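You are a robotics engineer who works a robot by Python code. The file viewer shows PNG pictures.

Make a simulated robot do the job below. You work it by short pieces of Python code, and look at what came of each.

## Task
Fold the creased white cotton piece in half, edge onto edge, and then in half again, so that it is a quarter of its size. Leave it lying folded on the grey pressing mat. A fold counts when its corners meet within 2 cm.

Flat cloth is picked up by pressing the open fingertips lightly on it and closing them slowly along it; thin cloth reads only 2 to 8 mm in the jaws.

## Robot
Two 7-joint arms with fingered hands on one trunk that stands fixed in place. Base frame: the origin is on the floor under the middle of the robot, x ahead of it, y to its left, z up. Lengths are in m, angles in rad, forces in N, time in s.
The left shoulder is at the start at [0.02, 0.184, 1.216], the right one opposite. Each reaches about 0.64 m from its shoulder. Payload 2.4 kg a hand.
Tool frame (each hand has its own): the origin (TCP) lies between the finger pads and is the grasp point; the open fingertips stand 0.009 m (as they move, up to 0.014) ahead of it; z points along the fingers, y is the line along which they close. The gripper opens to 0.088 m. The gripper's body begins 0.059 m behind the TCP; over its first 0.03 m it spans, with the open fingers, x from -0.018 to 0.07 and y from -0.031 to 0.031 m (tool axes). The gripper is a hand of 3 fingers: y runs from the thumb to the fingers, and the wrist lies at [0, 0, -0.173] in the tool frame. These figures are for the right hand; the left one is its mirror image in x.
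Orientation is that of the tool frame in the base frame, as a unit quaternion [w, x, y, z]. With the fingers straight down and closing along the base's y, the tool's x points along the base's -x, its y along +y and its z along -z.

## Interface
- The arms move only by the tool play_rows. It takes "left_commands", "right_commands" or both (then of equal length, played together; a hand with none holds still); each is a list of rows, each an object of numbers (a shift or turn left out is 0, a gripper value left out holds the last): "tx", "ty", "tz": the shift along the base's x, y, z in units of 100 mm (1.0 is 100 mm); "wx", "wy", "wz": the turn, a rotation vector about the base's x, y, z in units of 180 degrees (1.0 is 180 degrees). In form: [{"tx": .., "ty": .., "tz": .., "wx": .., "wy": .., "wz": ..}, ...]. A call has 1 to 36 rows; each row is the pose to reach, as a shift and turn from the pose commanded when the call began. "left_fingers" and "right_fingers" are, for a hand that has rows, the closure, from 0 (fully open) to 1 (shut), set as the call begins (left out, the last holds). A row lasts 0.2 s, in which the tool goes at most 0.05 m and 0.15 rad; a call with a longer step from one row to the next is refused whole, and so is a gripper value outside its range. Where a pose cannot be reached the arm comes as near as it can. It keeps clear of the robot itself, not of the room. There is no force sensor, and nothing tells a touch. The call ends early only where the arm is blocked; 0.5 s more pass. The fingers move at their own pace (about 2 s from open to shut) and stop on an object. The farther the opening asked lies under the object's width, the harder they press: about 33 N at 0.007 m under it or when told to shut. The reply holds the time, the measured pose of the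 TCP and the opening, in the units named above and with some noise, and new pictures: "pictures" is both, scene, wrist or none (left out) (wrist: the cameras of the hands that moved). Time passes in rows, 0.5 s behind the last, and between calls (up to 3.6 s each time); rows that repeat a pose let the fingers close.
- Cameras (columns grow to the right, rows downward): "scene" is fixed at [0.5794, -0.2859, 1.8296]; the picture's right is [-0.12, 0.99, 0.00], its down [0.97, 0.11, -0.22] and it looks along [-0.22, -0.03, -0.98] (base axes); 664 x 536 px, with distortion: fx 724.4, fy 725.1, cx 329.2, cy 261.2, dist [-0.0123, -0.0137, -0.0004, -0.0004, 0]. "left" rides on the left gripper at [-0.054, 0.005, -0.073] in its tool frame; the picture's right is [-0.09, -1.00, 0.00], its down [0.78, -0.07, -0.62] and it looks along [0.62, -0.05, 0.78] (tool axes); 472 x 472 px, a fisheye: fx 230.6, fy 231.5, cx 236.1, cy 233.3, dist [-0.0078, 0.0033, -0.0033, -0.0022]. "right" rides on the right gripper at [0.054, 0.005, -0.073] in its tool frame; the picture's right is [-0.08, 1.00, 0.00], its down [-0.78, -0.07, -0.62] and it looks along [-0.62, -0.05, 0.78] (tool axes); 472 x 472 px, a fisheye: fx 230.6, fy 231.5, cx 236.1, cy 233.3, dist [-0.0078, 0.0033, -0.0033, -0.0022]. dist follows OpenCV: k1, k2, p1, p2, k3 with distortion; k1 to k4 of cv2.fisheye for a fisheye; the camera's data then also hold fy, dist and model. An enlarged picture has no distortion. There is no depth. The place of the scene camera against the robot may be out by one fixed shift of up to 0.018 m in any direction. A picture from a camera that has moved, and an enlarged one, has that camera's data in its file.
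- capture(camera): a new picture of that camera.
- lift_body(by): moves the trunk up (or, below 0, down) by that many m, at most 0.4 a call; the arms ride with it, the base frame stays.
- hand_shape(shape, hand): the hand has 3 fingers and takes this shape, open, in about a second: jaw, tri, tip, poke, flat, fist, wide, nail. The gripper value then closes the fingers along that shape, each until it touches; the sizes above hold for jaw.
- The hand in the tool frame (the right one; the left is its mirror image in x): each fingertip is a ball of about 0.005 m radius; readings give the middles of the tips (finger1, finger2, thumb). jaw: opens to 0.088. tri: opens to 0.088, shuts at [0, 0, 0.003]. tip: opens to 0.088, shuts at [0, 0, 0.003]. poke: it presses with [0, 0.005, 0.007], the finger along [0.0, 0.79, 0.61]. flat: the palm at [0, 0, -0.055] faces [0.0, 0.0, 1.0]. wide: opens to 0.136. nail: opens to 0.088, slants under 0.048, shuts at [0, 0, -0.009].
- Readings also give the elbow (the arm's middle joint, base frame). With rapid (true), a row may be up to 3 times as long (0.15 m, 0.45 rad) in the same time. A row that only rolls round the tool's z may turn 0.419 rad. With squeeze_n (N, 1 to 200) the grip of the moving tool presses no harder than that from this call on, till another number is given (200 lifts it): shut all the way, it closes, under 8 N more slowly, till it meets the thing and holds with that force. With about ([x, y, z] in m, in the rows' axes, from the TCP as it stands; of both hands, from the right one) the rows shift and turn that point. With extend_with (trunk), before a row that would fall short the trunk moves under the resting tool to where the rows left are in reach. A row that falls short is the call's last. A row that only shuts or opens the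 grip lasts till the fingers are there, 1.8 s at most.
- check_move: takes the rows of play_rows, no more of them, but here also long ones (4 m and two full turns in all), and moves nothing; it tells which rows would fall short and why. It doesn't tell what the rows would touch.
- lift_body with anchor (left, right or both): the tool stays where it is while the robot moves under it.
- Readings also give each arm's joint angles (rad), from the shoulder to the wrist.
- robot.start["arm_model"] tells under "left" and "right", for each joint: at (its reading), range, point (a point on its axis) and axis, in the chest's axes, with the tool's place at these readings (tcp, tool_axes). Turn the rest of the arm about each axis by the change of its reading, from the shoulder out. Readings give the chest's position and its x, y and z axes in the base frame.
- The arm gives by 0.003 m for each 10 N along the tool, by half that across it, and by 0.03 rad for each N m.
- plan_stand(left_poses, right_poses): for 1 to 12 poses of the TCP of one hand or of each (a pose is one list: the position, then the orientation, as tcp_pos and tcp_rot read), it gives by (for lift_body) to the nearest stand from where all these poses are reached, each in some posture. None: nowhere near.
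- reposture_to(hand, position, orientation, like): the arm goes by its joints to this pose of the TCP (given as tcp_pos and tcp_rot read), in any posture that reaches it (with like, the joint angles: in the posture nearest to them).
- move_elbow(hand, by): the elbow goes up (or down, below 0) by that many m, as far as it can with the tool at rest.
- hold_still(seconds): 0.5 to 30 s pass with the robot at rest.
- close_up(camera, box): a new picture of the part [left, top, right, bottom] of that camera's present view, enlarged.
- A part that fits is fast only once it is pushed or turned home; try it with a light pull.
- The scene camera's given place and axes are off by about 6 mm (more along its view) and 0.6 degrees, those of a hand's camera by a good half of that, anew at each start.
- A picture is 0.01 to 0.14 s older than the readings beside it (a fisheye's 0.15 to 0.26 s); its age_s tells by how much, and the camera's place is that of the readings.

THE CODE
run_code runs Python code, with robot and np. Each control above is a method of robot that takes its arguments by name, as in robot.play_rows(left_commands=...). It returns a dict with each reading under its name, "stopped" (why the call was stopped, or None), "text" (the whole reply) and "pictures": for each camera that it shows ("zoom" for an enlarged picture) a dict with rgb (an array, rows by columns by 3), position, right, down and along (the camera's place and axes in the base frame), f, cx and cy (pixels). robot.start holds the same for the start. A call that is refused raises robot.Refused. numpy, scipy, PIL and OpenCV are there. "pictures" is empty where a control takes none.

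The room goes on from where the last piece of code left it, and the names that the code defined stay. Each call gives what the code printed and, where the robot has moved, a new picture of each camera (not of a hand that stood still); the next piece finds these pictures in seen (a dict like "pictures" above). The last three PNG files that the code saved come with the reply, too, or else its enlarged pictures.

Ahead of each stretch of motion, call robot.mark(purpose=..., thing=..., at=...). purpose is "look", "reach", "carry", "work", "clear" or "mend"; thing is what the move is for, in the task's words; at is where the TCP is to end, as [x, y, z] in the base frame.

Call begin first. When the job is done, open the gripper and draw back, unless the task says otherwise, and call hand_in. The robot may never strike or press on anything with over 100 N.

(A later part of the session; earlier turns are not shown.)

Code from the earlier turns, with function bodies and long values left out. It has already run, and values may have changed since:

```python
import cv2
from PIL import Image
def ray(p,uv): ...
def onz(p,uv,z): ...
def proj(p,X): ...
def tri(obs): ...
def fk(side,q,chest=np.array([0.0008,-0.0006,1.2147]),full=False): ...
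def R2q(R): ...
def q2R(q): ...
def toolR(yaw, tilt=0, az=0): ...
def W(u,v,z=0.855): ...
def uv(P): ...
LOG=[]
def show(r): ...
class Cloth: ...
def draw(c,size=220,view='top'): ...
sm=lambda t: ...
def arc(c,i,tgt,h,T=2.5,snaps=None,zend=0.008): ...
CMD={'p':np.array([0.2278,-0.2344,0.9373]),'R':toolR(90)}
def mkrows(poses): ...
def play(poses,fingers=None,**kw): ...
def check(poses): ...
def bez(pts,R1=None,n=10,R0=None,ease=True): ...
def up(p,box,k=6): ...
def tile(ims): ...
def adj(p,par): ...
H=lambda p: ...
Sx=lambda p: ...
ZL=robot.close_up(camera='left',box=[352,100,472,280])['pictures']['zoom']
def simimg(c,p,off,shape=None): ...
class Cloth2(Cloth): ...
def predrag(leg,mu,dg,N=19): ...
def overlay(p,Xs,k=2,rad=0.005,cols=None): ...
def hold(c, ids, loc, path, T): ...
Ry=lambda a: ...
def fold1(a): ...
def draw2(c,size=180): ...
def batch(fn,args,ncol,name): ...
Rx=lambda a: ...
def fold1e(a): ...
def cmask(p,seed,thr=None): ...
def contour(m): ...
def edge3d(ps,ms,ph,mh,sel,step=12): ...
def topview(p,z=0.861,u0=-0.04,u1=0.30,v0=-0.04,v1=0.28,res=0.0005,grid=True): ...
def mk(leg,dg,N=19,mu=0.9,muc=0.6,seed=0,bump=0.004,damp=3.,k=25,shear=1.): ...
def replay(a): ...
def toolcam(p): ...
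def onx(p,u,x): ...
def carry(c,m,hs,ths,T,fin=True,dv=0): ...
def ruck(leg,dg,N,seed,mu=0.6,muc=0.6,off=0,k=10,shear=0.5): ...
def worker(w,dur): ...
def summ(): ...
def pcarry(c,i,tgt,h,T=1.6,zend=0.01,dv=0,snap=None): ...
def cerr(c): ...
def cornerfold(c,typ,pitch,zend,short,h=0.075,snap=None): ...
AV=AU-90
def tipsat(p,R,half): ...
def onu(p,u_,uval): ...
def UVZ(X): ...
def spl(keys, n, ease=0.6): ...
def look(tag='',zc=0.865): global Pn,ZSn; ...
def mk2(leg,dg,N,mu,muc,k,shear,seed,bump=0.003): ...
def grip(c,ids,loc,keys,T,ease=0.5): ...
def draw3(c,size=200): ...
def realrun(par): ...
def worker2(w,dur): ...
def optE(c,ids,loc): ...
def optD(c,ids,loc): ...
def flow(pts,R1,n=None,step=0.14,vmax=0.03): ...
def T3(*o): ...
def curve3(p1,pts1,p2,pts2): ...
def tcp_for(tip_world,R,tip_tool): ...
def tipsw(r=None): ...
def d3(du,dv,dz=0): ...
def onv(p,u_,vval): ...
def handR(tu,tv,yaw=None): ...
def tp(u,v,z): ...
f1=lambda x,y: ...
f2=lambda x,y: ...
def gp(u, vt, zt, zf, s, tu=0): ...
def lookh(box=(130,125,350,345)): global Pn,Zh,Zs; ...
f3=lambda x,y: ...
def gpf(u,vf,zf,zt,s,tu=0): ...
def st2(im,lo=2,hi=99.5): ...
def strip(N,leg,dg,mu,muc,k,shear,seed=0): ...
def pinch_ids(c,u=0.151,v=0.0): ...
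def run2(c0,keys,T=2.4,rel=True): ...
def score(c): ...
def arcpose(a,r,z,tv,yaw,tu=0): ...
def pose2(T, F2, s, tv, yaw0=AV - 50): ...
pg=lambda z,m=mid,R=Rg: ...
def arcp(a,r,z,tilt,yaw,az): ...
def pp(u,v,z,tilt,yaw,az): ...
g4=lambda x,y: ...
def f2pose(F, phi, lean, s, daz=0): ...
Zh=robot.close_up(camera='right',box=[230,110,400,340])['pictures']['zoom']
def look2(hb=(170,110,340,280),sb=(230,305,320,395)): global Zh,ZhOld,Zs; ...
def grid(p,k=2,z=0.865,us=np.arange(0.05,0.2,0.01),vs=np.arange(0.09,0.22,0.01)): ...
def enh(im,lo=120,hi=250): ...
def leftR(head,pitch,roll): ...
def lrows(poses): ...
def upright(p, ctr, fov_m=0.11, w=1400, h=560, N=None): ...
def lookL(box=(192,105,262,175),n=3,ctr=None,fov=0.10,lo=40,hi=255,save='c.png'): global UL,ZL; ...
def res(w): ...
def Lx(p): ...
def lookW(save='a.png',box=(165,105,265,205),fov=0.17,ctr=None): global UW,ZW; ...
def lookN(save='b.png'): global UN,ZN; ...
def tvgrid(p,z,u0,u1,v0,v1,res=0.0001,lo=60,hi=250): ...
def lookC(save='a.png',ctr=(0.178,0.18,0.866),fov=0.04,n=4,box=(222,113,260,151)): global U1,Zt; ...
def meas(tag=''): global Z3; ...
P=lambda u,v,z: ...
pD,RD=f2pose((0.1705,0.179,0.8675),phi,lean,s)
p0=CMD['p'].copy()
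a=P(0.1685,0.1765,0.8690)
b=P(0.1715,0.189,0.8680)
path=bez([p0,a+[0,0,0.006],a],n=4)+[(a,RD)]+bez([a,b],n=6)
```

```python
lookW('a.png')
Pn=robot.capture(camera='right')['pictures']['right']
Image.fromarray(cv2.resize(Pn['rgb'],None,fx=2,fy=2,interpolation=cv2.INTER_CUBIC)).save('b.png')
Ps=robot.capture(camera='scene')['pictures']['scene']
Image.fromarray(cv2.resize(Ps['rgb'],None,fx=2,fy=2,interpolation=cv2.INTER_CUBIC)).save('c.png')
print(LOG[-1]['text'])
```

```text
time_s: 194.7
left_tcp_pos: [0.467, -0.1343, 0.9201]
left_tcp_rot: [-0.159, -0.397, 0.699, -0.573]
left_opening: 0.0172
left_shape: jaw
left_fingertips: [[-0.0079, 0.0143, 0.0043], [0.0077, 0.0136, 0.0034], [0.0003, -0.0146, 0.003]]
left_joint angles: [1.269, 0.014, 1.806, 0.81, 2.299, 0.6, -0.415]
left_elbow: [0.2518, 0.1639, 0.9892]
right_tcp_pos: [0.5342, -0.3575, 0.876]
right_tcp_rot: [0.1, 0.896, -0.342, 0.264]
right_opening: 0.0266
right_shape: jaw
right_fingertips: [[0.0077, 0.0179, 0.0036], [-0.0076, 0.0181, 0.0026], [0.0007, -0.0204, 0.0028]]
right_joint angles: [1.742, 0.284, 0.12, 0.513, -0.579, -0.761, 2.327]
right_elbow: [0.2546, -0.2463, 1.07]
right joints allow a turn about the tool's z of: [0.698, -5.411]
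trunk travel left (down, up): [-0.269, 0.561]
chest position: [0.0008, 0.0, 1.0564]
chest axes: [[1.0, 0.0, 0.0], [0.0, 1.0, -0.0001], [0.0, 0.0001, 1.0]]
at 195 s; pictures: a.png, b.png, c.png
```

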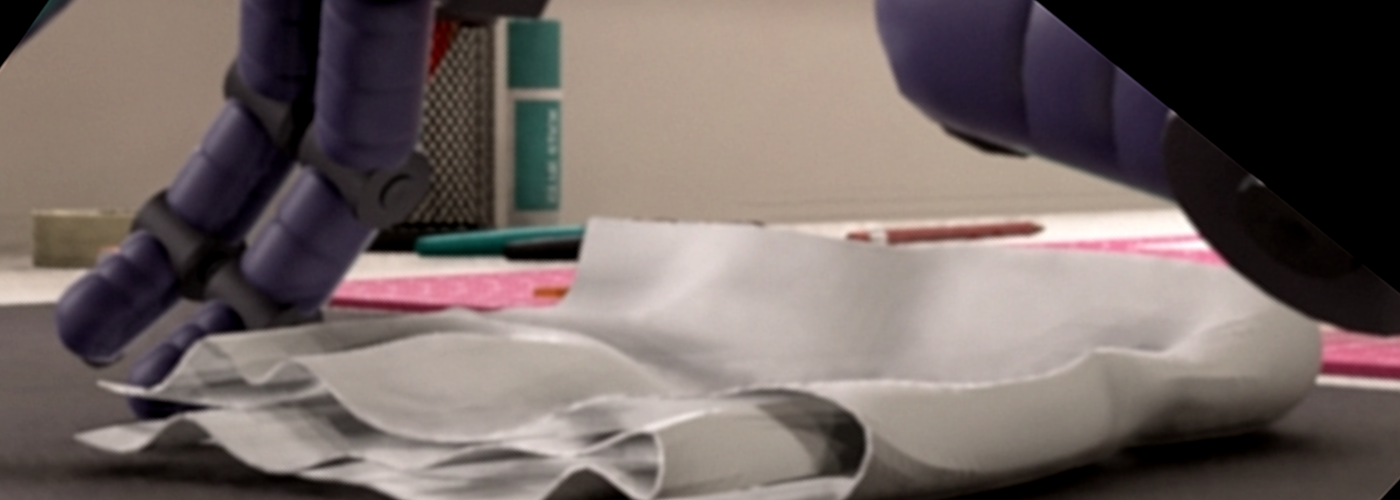

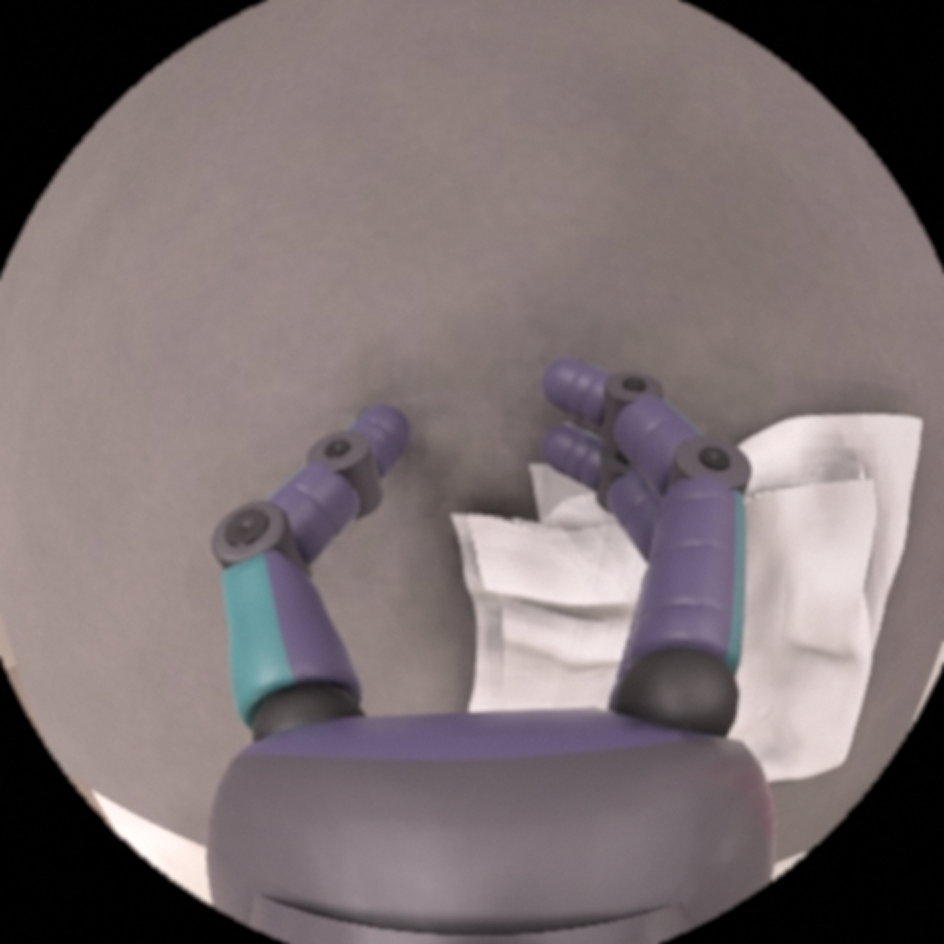

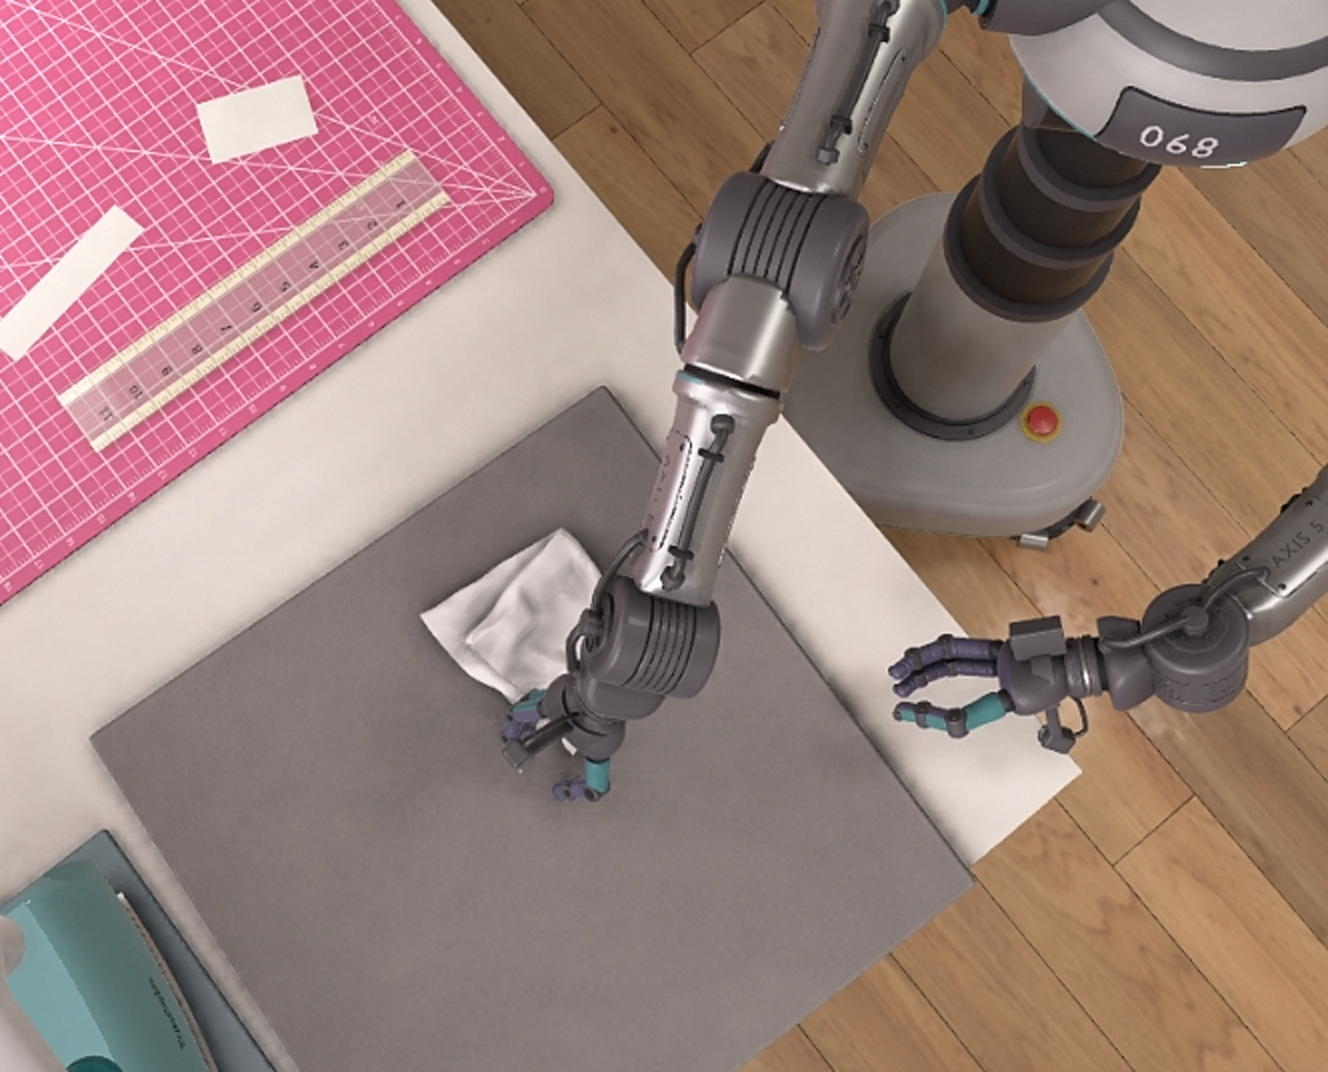

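```python
ims=[]
for i in range(4):
    Z=robot.close_up(camera='right',box=[360,195,472,307])['pictures']['zoom'];ims.append(Z['rgb'].astype(float))
im=np.mean(ims,0);im=im+1.0*(im-cv2.GaussianBlur(im,(0,0),10))
Image.fromarray(cv2.resize(enh(np.clip(im,0,255),90,270),None,fx=2,fy=2,interpolation=cv2.INTER_CUBIC)).save('a.png')
S0=robot.start['pictures']['scene']
Image.fromarray(up(S0,(150,180,450,480),3)).save('b.png')
ims=[]
for i in range(4):
    Z=robot.close_up(camera='scene',box=[205,260,305,360])['pictures']['zoom'];ims.append(Z['rgb'].astype(float))
Z=dict(Z);im=np.mean(ims,0);im=im+1.0*(im-cv2.GaussianBlur(im,(0,0),14));Z['rgb']=np.clip(im,0,255).astype(np.uint8)
Image.fromarray(tvgrid(Sx(Z),0.872,0.05,0.16,0.08,0.215,res=0.00013)).save('c.png')
```

```text
at 195 s; pictures: a.png, b.png, c.png
```

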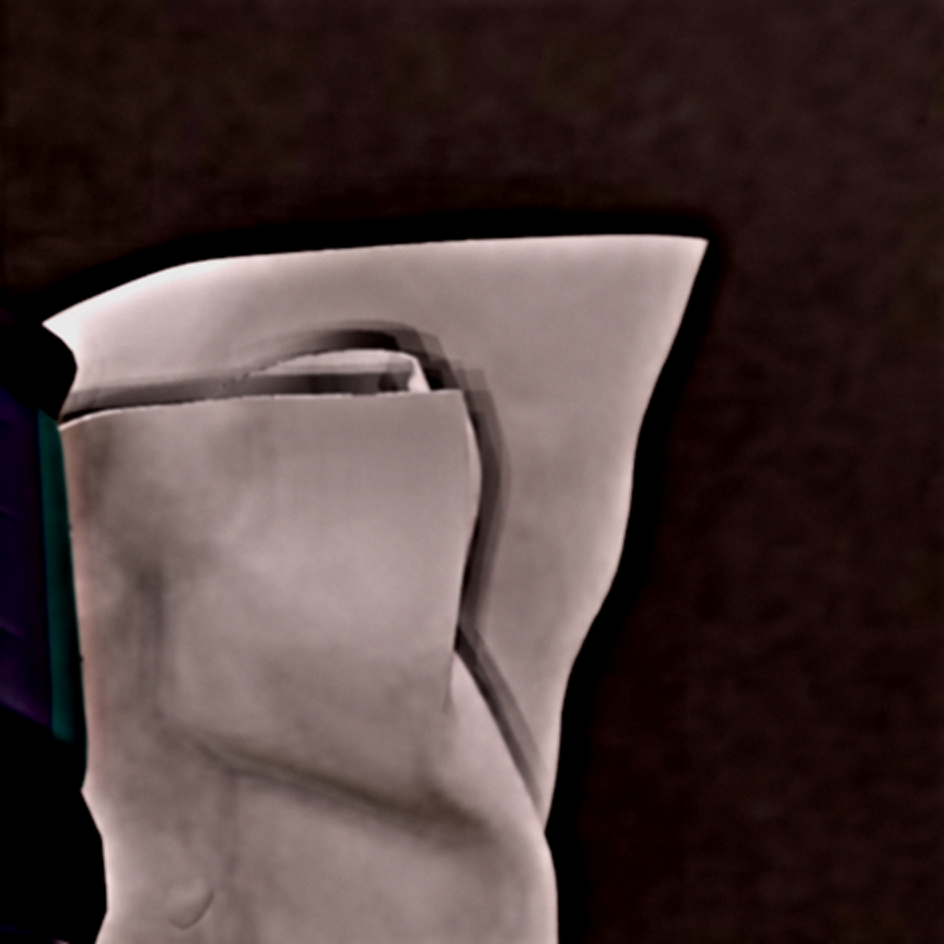

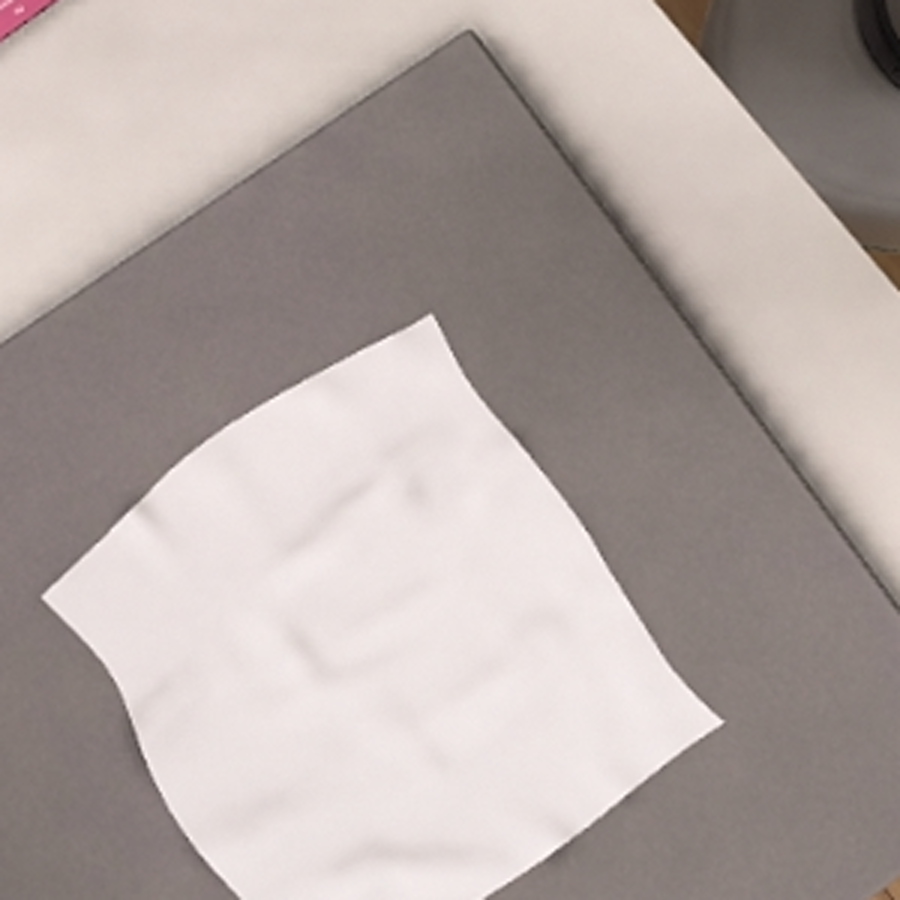

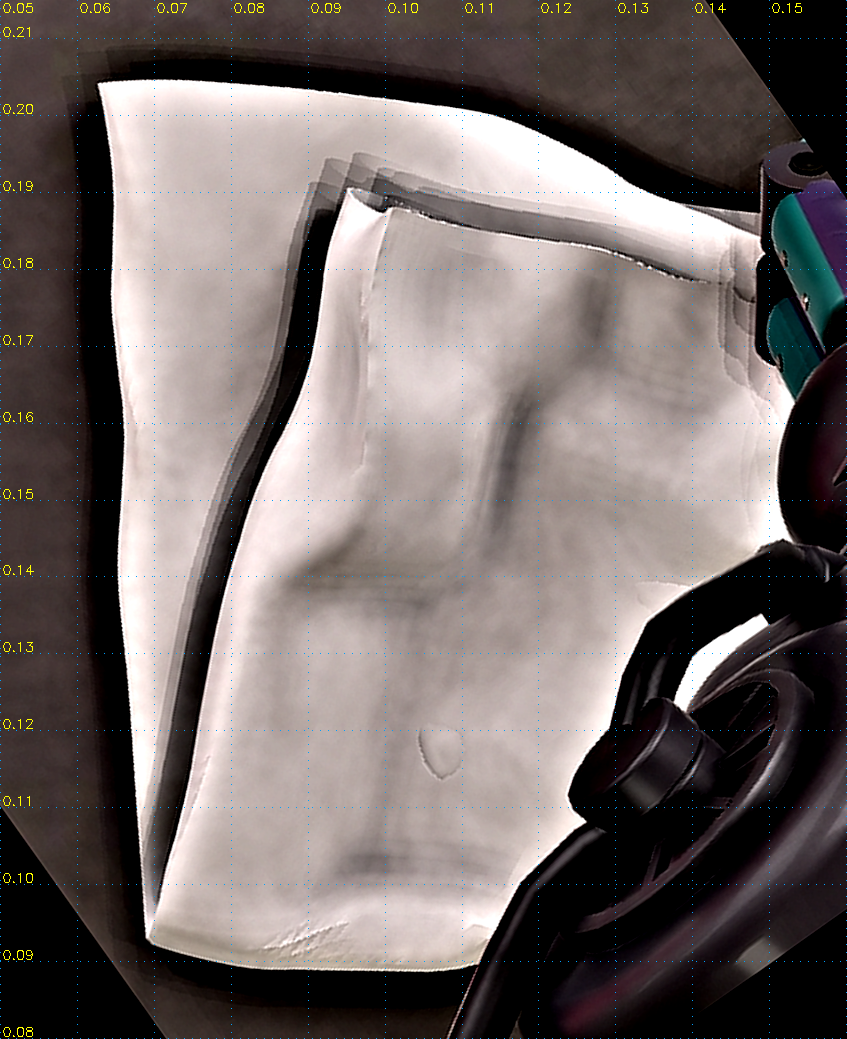

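```python
lookL(n=5,save='a.png')
ims=[]
for i in range(4):
    Zq=robot.close_up(camera='right',box=[205,205,355,355])['pictures']['zoom'];ims.append(Zq['rgb'].astype(float))
im=np.mean(ims,0);im=im+1.0*(im-cv2.GaussianBlur(im,(0,0),10))
Image.fromarray(cv2.resize(enh(np.clip(im,0,255),70,270),None,fx=2.4,fy=2.4,interpolation=cv2.INTER_CUBIC)).save('b.png')
print(UVZ(ZL['position']),UVZ(Zq['position']))
print(UL['rgb'].shape)
```

```text
[[ 0.35983208 -0.07866745  0.902     ]] [[0.18789953 0.19591737 0.9648    ]]
(560, 1400, 3)
at 195 s; pictures: a.png, b.png
```

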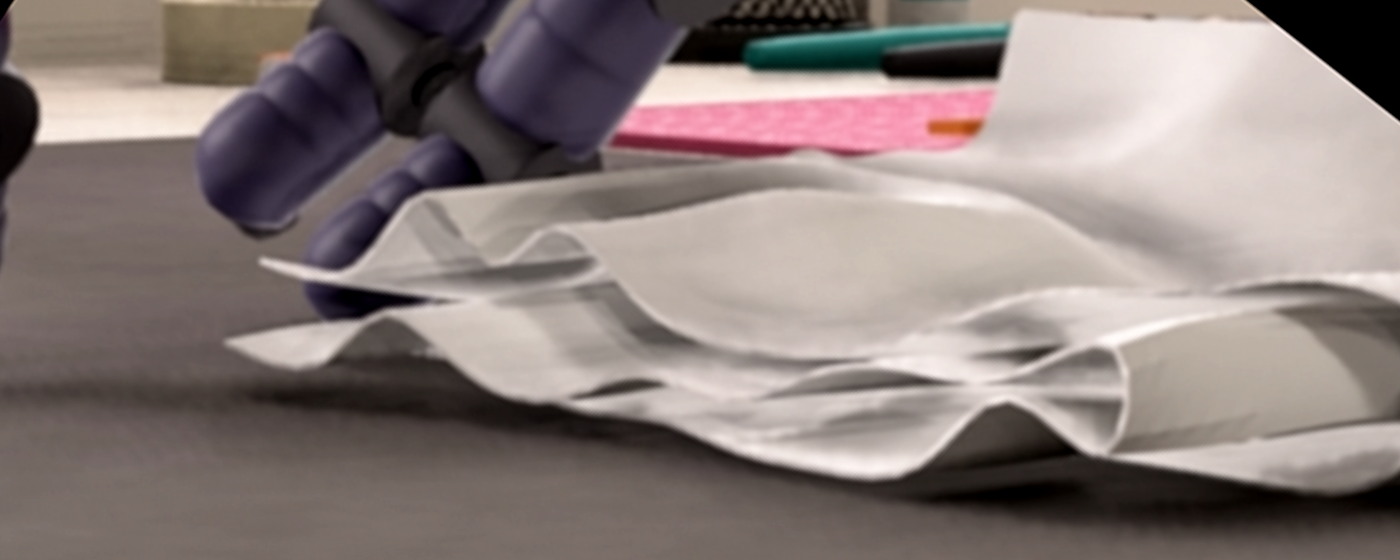

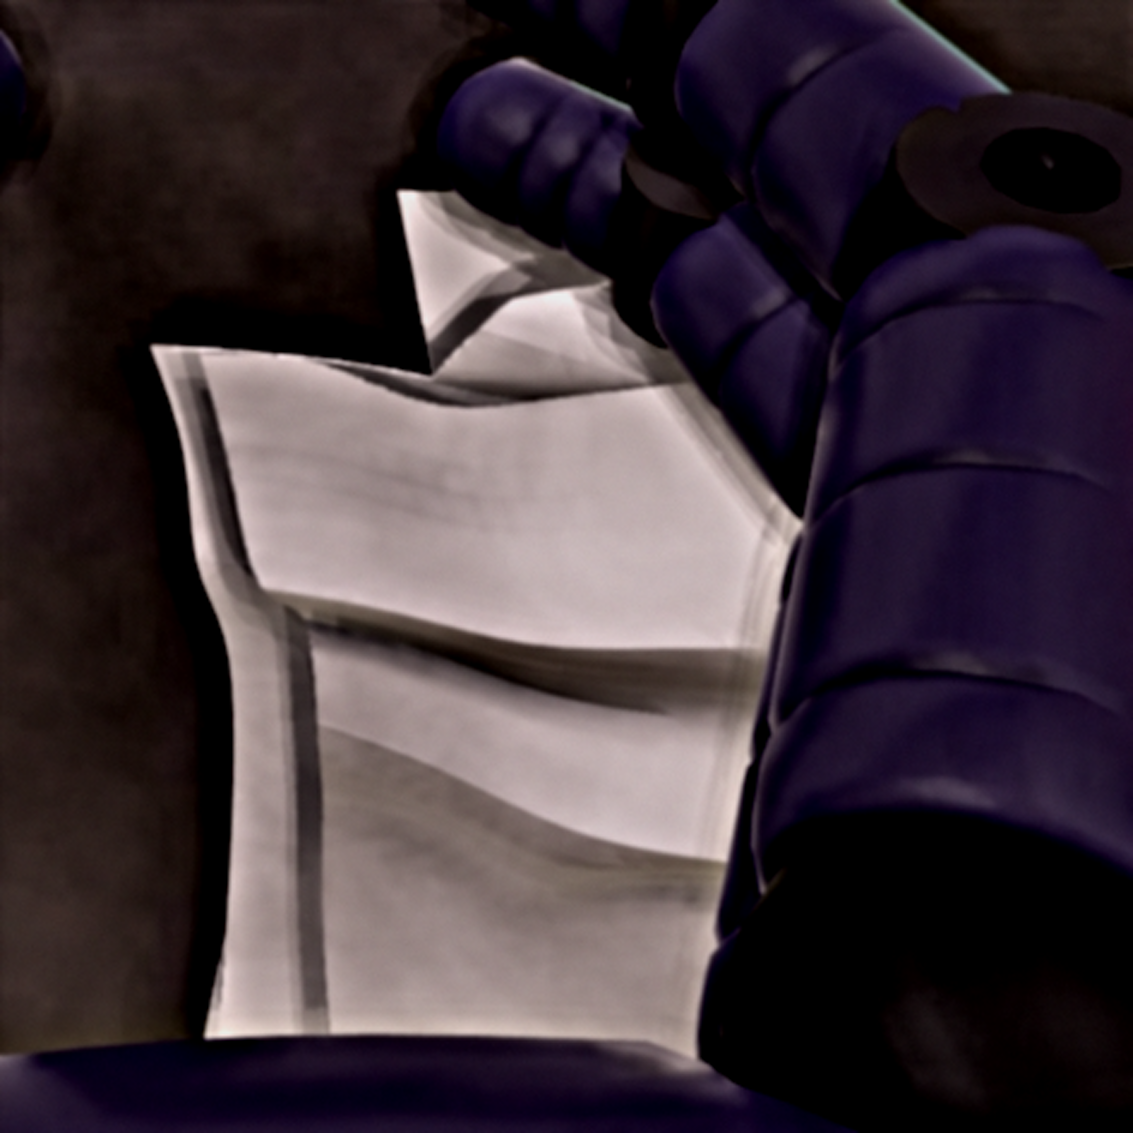

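```python
ims=[]
for i in range(8):
    Zq=robot.close_up(camera='right',box=[250,215,310,275])['pictures']['zoom'];ims.append(Zq['rgb'].astype(float))
im=np.mean(ims,0);im=im+1.2*(im-cv2.GaussianBlur(im,(0,0),8))
Image.fromarray(cv2.resize(enh(np.clip(im,0,255),90,250),None,fx=2.6,fy=2.6,interpolation=cv2.INTER_CUBIC)).save('b.png')
lookC('a.png',n=6)
print(Zq['rgb'].shape)
```

```text
(472, 472, 3)
at 195 s; pictures: b.png, a.png
```

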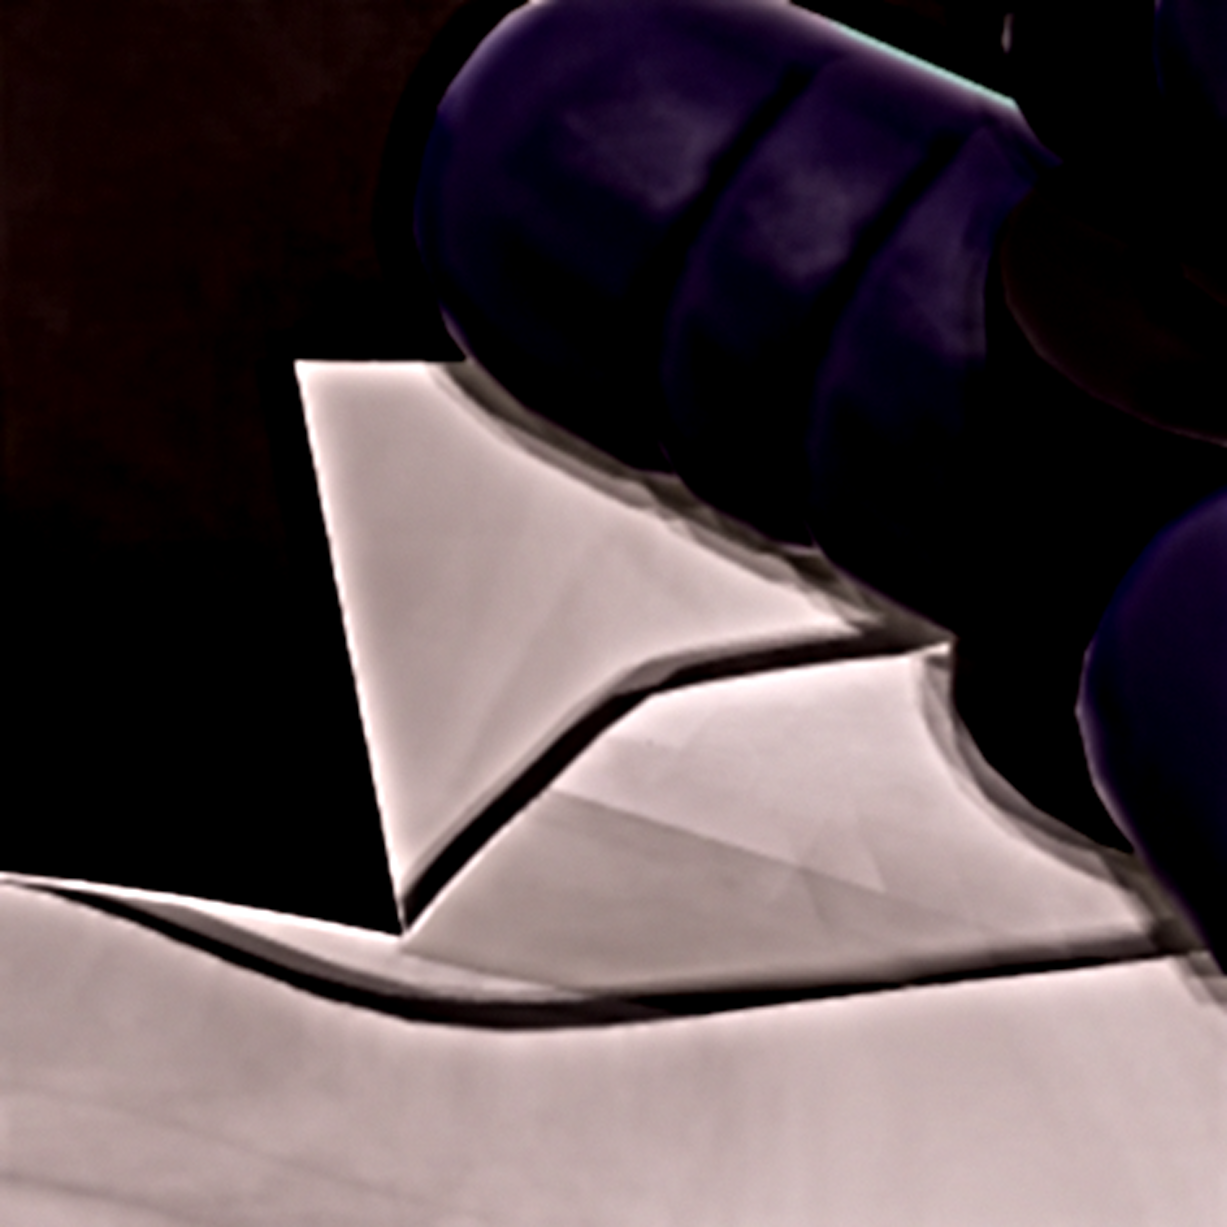

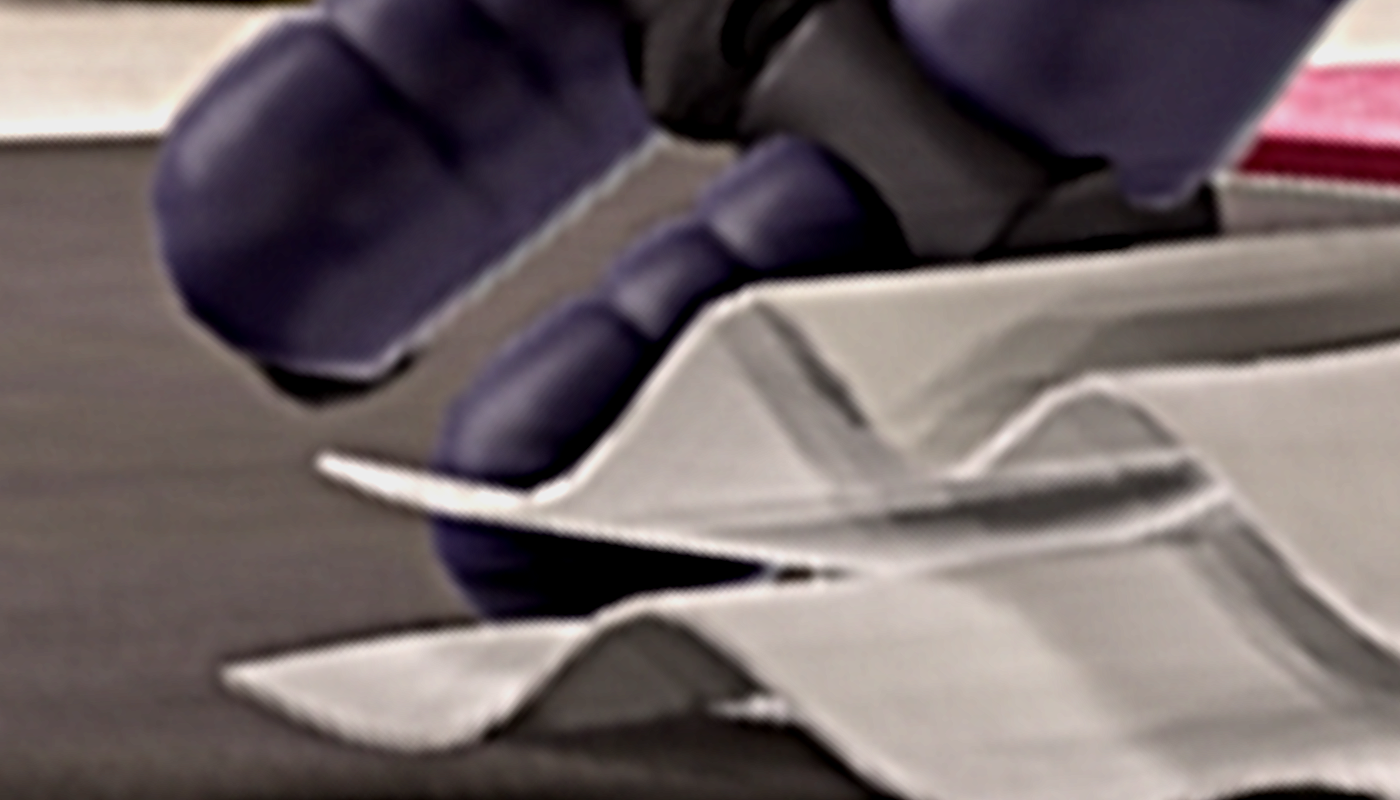

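```python
ZD0=Zq;ZD0['rgb']=np.mean(ims,0).astype(np.uint8)
SH=np.array([0.02,-0.184,1.056])
def thpose(T,phi,lean,s,daz=0):
    R=toolR(AV-phi,lean,AV-phi+90+daz);p=tcp_for(W(*T),R,[0,-s/2,0.003]);return p,R
for phi,lean,daz in [(122,22,0),(122,26,0),(122,22,10),(115,22,0),(122,30,0),(115,20,0)]:
    p,R=thpose((0.103,0.186,0.8745),phi,lean,0.037,daz)
    wr=p-0.173*R[:,2]
    print(phi,lean,daz,'reach',np.linalg.norm(wr-SH).round(3),UVZ(tipsat(p,R,0.0185)).round(4).tolist(),'cam',UVZ(p+R@np.array([0.054,0.005,-0.073])).round(3))
p,R=thpose((0.108,0.200,0.885),122,24,0.037,0)
check(bez([CMD['p'],CMD['p']+[0,0,0.04],p+[0,0,0.03],p],R,12))
```

```text
122 22 0 reach 0.45 [[0.0677, 0.1727, 0.8775], [0.0756, 0.1601, 0.8715], [0.103, 0.186, 0.8745]] cam [[0.072 0.192 0.965]]
122 26 0 reach 0.444 [[0.0678, 0.1725, 0.878], [0.0754, 0.1603, 0.871], [0.103, 0.186, 0.8745]] cam [[0.075 0.186 0.966]]
122 22 10 reach 0.441 [[0.0674, 0.1731, 0.875], [0.0755, 0.1606, 0.8691], [0.103, 0.186, 0.8745]] cam [[0.066 0.19  0.963]]
115 22 0 reach 0.445 [[0.0663, 0.1771, 0.8775], [0.0726, 0.1636, 0.8715], [0.103, 0.186, 0.8745]] cam [[0.073 0.196 0.965]]
122 30 0 reach 0.439 [[0.068, 0.1723, 0.8785], [0.0753, 0.1605, 0.8705], [0.103, 0.186, 0.8745]] cam [[0.078 0.181 0.967]]
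115 20 0 reach 0.448 [[0.0663, 0.1772, 0.8772], [0.0726, 0.1635, 0.8718], [0.103, 0.186, 0.8745]] cam [[0.071 0.198 0.964]]
every row is in reach
right fingertips at the last pose, as now bent (base frame): [[0.443, -0.435, 0.887], [0.44, -0.42, 0.881], [0.479, -0.421, 0.885]]
at 195 s; pictures: scene
```

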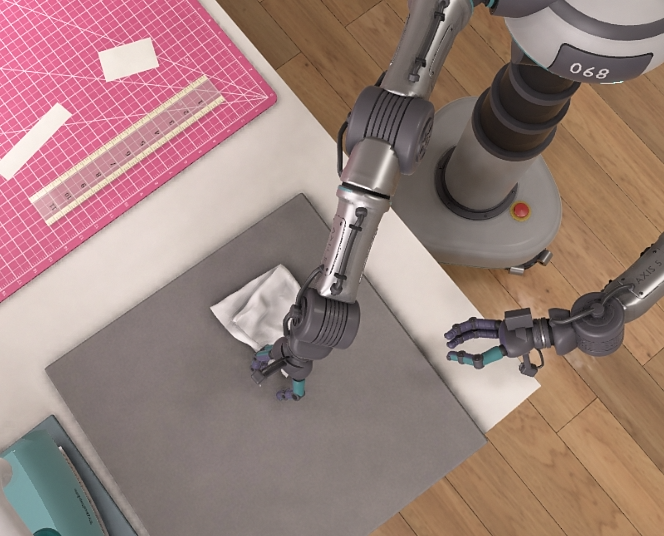

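```python
pm,Rm=thpose((0.130,0.205,0.897),110,19,0.037,0)
robot.mark(purpose='mend',thing='white cotton piece (upper half turned inward)',at=[float(x) for x in pm])
p0=CMD['p'].copy()
poses=bez([p0,p0+d3(0,0.004,0.03),pm+d3(0.025,0.002,0.004),pm],Rm,9)
for p,R in poses: print(UVZ(tipsat(p,R,0.0185)).round(3).tolist())
r=play(poses)
ims=[]
for i in range(5):
    ZD1=robot.close_up(camera='scene',box=[250,325,310,385])['pictures']['zoom'];ims.append(ZD1['rgb'].astype(float))
ZD1=dict(ZD1);im=np.mean(ims,0);im=im+1.0*(im-cv2.GaussianBlur(im,(0,0),8));ZD1['rgb']=np.clip(im,0,255).astype(np.uint8)
Image.fromarray(tvgrid(Sx(ZD1),0.868,0.15,0.21,0.15,0.20,res=0.00005)).save('a.png')
Pn=robot.capture(camera='right')['pictures']['right']
Image.fromarray(cv2.resize(Pn['rgb'],None,fx=2,fy=2,interpolation=cv2.INTER_CUBIC)).save('b.png')
print(proj(H(Pn),W(0.172,0.176,0.868)))
```

```text
[[0.173, 0.202, 0.883], [0.172, 0.189, 0.874], [0.209, 0.193, 0.879]]
[[0.169, 0.203, 0.89], [0.168, 0.189, 0.881], [0.206, 0.195, 0.886]]
[[0.161, 0.203, 0.895], [0.161, 0.189, 0.888], [0.198, 0.197, 0.892]]
[[0.149, 0.203, 0.9], [0.15, 0.189, 0.892], [0.187, 0.199, 0.896]]
[[0.135, 0.203, 0.902], [0.137, 0.189, 0.895], [0.173, 0.202, 0.899]]
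[[0.121, 0.203, 0.902], [0.124, 0.188, 0.896], [0.158, 0.203, 0.899]]
[[0.108, 0.202, 0.902], [0.112, 0.187, 0.896], [0.146, 0.204, 0.899]]
[[0.099, 0.2, 0.901], [0.103, 0.186, 0.895], [0.136, 0.205, 0.898]]
[[0.093, 0.199, 0.9], [0.098, 0.185, 0.894], [0.13, 0.205, 0.897]]
t 195.5 stop None pos [0.5277, -0.3628, 0.8864] rot [0.097, 0.887, -0.381, 0.243] open 0.0265
 tips [[0.0077, 0.0179, 0.0036], [-0.0083, 0.0191, 0.0042], [0.0007, -0.0204, 0.0028]] q [1.681, 0.283, 0.157, 0.314, -0.529, -0.934, 2.299] elbow [0.2528, -0.2484, 1.0588] chest [0.0012, -0.0002, 1.0564]
 err mm [ 46.   53.2 -13.4] deg [-9.15 -6.83 21.36]
[[266.60630101 246.57335823]]
at 195 s; pictures: scene, right, a.png, b.png
```

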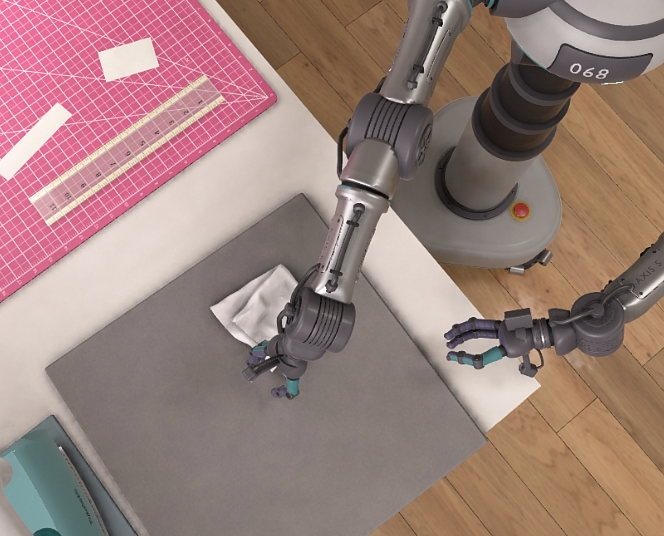

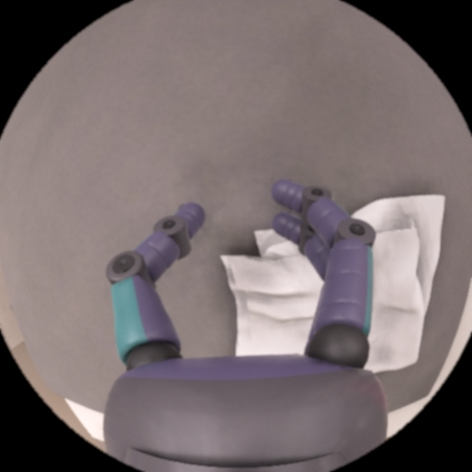

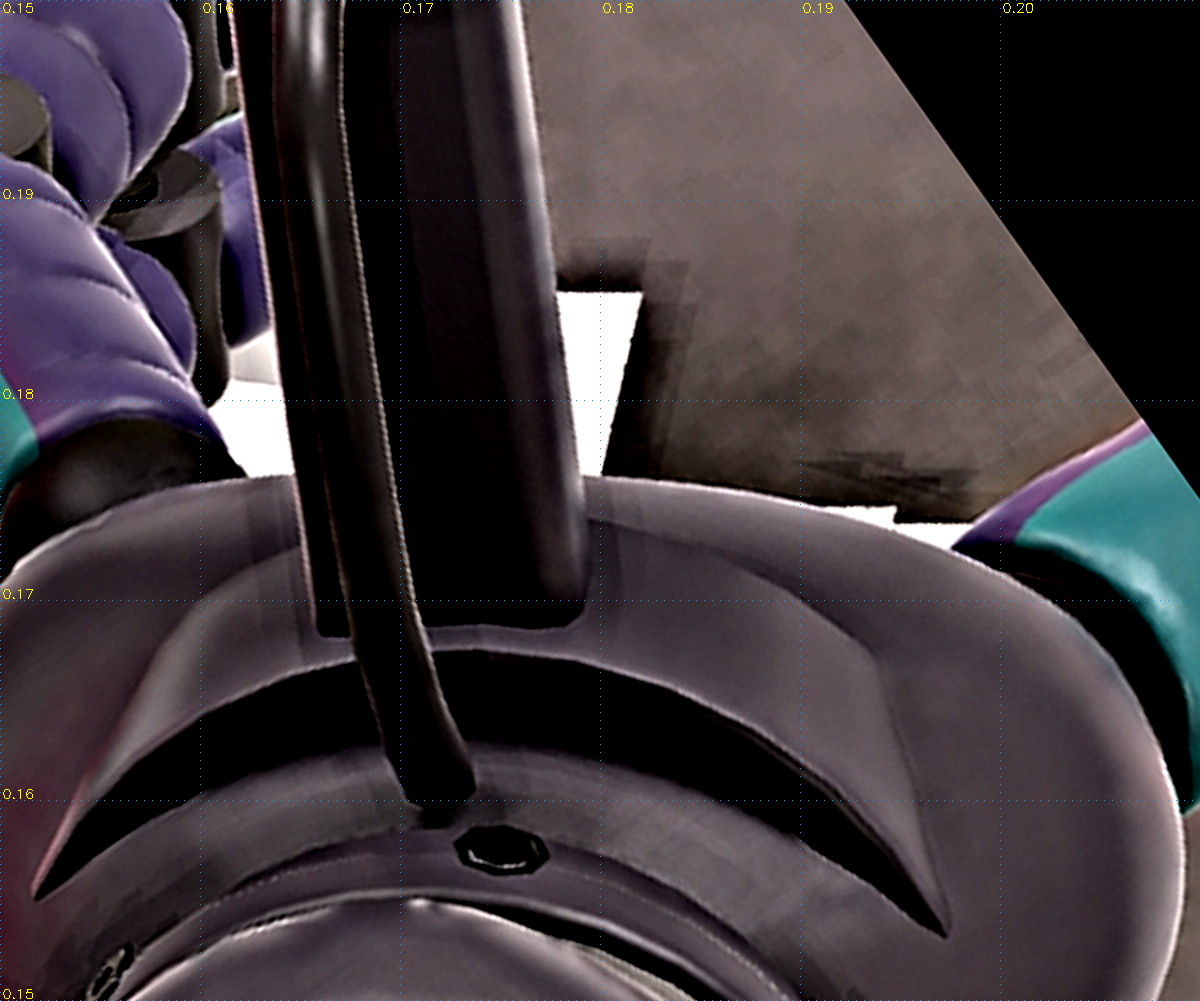

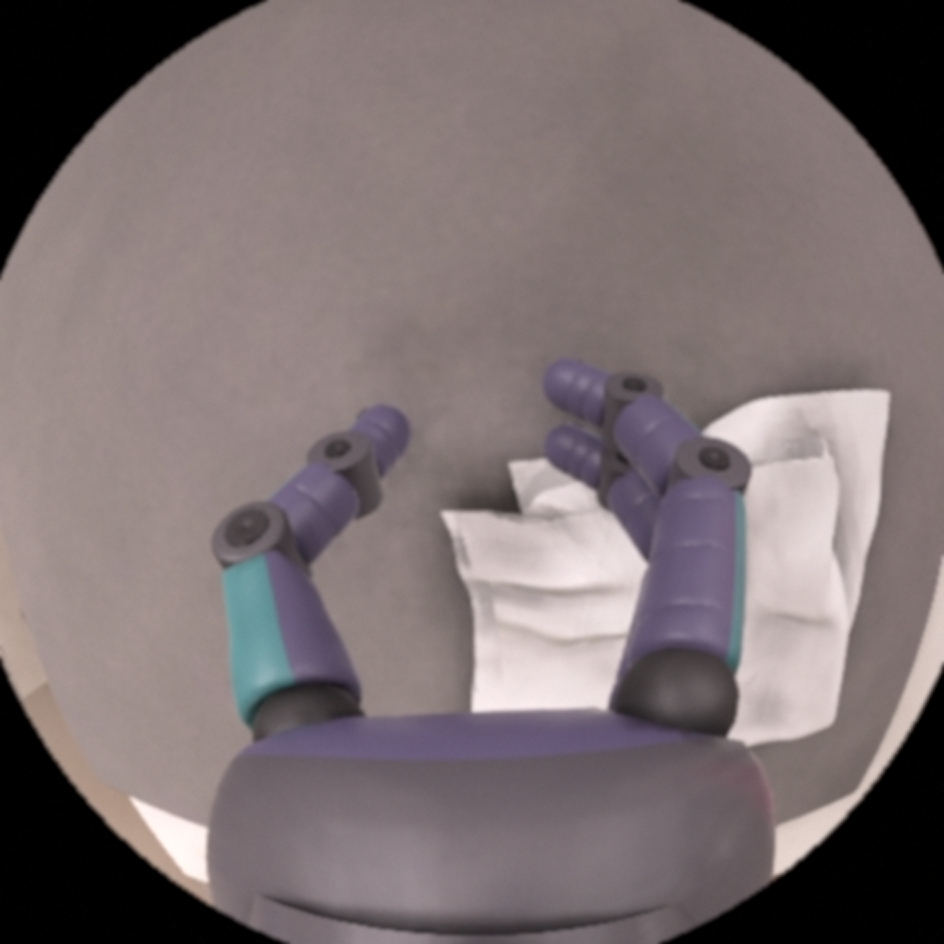

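```python
print(r['text'])
print(UVZ(tipsw()).round(4))
print(robot.start['arm_model']['right'])
```

```text
time_s: 195.5
left_tcp_pos: [0.4674, -0.1345, 0.92]
left_tcp_rot: [-0.159, -0.397, 0.699, -0.573]
left_opening: 0.0172
left_shape: jaw
left_fingertips: [[-0.0079, 0.0143, 0.0043], [0.0077, 0.0136, 0.0034], [0.0003, -0.0146, 0.003]]
left_joint angles: [1.269, 0.014, 1.806, 0.81, 2.299, 0.6, -0.415]
left_elbow: [0.2518, 0.1639, 0.9892]
right_tcp_pos: [0.5277, -0.3628, 0.8864]
right_tcp_rot: [0.097, 0.887, -0.381, 0.243]
right_opening: 0.0265
right_shape: jaw
right_fingertips: [[0.0077, 0.0179, 0.0036], [-0.0083, 0.0191, 0.0042], [0.0007, -0.0204, 0.0028]]
right_joint angles: [1.681, 0.283, 0.157, 0.314, -0.529, -0.934, 2.299]
right_elbow: [0.2528, -0.2484, 1.0588]
right hand out of reach, approached as far as the arm can: row 3 (row 3: the arm is stretched; short by 0.009 m and 0.07 rad)
right joints allow a turn about the tool's z of: [0.698, -5.411]
trunk travel left (down, up): [-0.269, 0.561]
chest position: [0.0012, -0.0002, 1.0564]
chest axes: [[1.0, 0.0, -0.0004], [0.0, 1.0, 0.0001], [0.0004, -0.0001, 1.0]]
[[0.1651 0.1982 0.8869]
 [0.1636 0.1847 0.8783]
 [0.2032 0.1907 0.8846]]
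{'at': [2.95938, 0.13334, -0.19129, 2.38761, -0.17994, -0.55571, -1.63066], 'range': [[-1.15192, 2.96706], [-0.40143, 2.56563], [-2.56563, 2.56563], [0.03491, 2.51327], [-2.86234, 2.86234], [-2.00713, 2.00713], [-3.00197, 3.00197]], 'point': [[0.0197, -0.1231, 0.0002], [0.0197, -0.1842, 0.0002], [0.0326, -0.1938, 0.0702], [0.0878, -0.221, 0.2281], [0.1466, -0.2292, 0.1817], [0.2257, -0.2341, 0.0542], [0.2258, -0.2341, -0.0008]], 'axis': [[0.0, -1.0, 0.0001], [0.9835, 0.0, -0.1811], [0.1795, -0.1329, 0.9747], [0.2107, 0.973, 0.0939], [0.5269, -0.0321, -0.8493], [-0.06, -0.9982, 0.0006], [0.0003, -0.0006, -1.0]], 'slides': [False, False, False, False, False, False, False], 'tcp': [0.2258, -0.2342, -0.1189], 'tool_axes': [[-1.0, 0.0001, -0.0003], [0.0001, 1.0, -0.0006], [0.0003, -0.0006, -1.0]]}
at 195 s; pictures: none, as the robot has not moved
```

```python
CMD['p']=np.array(r['right_tcp_pos'],float);CMD['R']=q2R(r['right_tcp_rot'])
rc=robot.check_move(right_commands=[dict(tx=0.0)]);print(rc['text']);print(tipsw(r).round(4))
pm,Rm=thpose((0.130,0.205,0.897),110,24,0.037,0)
p0=CMD['p'].copy()
poses=bez([p0,p0+d3(-0.02,0.0,0.014),pm+d3(0.015,0.0,0.002),pm],Rm,7)
for p,R in poses: print(UVZ(tipsat(p,R,0.0185)).round(3).tolist(),np.linalg.norm(p-0.173*R[:,2]-SH).round(3))
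rc=robot.check_move(right_commands=mkrows(poses));print(rc['text'])
ims=[]
for i in range(8):
    ZD2=robot.close_up(camera='right',box=[240,215,300,275])['pictures']['zoom'];ims.append(ZD2['rgb'].astype(float))
im=np.mean(ims,0);ZD2=dict(ZD2);ZD2['rgb']=im.astype(np.uint8);im=im+1.2*(im-cv2.GaussianBlur(im,(0,0),8))
Image.fromarray(cv2.resize(enh(np.clip(im,0,255),90,250),None,fx=2.6,fy=2.6,interpolation=cv2.INTER_CUBIC)).save('b.png')
```

```text
every row is in reach
right fingertips at the last pose, as now bent (base frame): [[0.522, -0.382, 0.888], [0.512, -0.373, 0.88], [0.545, -0.351, 0.886]]
[[ 0.5206 -0.3813  0.8869]
 [ 0.5105 -0.3723  0.8783]
 [ 0.5439 -0.3501  0.8846]]
[[0.158, 0.198, 0.891], [0.158, 0.184, 0.883], [0.195, 0.191, 0.888]] 0.461
[[0.147, 0.198, 0.895], [0.148, 0.184, 0.888], [0.185, 0.193, 0.892]] 0.461
[[0.134, 0.198, 0.899], [0.135, 0.184, 0.891], [0.171, 0.196, 0.895]] 0.461
[[0.119, 0.199, 0.901], [0.122, 0.185, 0.893], [0.157, 0.199, 0.897]] 0.462
[[0.107, 0.2, 0.901], [0.111, 0.186, 0.894], [0.144, 0.202, 0.898]] 0.463
[[0.098, 0.2, 0.901], [0.102, 0.186, 0.894], [0.135, 0.204, 0.898]] 0.465
[[0.093, 0.199, 0.9], [0.098, 0.185, 0.894], [0.13, 0.205, 0.897]] 0.466
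right hand would fall short: row 6, 7 (row 6: the arm is stretched; short by 0.009 m and 0.052 rad; no clear posture reaches the last pose from here; it does with the tool turned by [-0.105, -0.227, 0.07] rad about the base axes; with extend_with the robot looks for a place from which the rows are in reach)
right fingertips at the last pose, as now bent (base frame): [[0.47, -0.431, 0.901], [0.463, -0.418, 0.894], [0.502, -0.41, 0.898]]
at 195 s; pictures: scene, b.png
```

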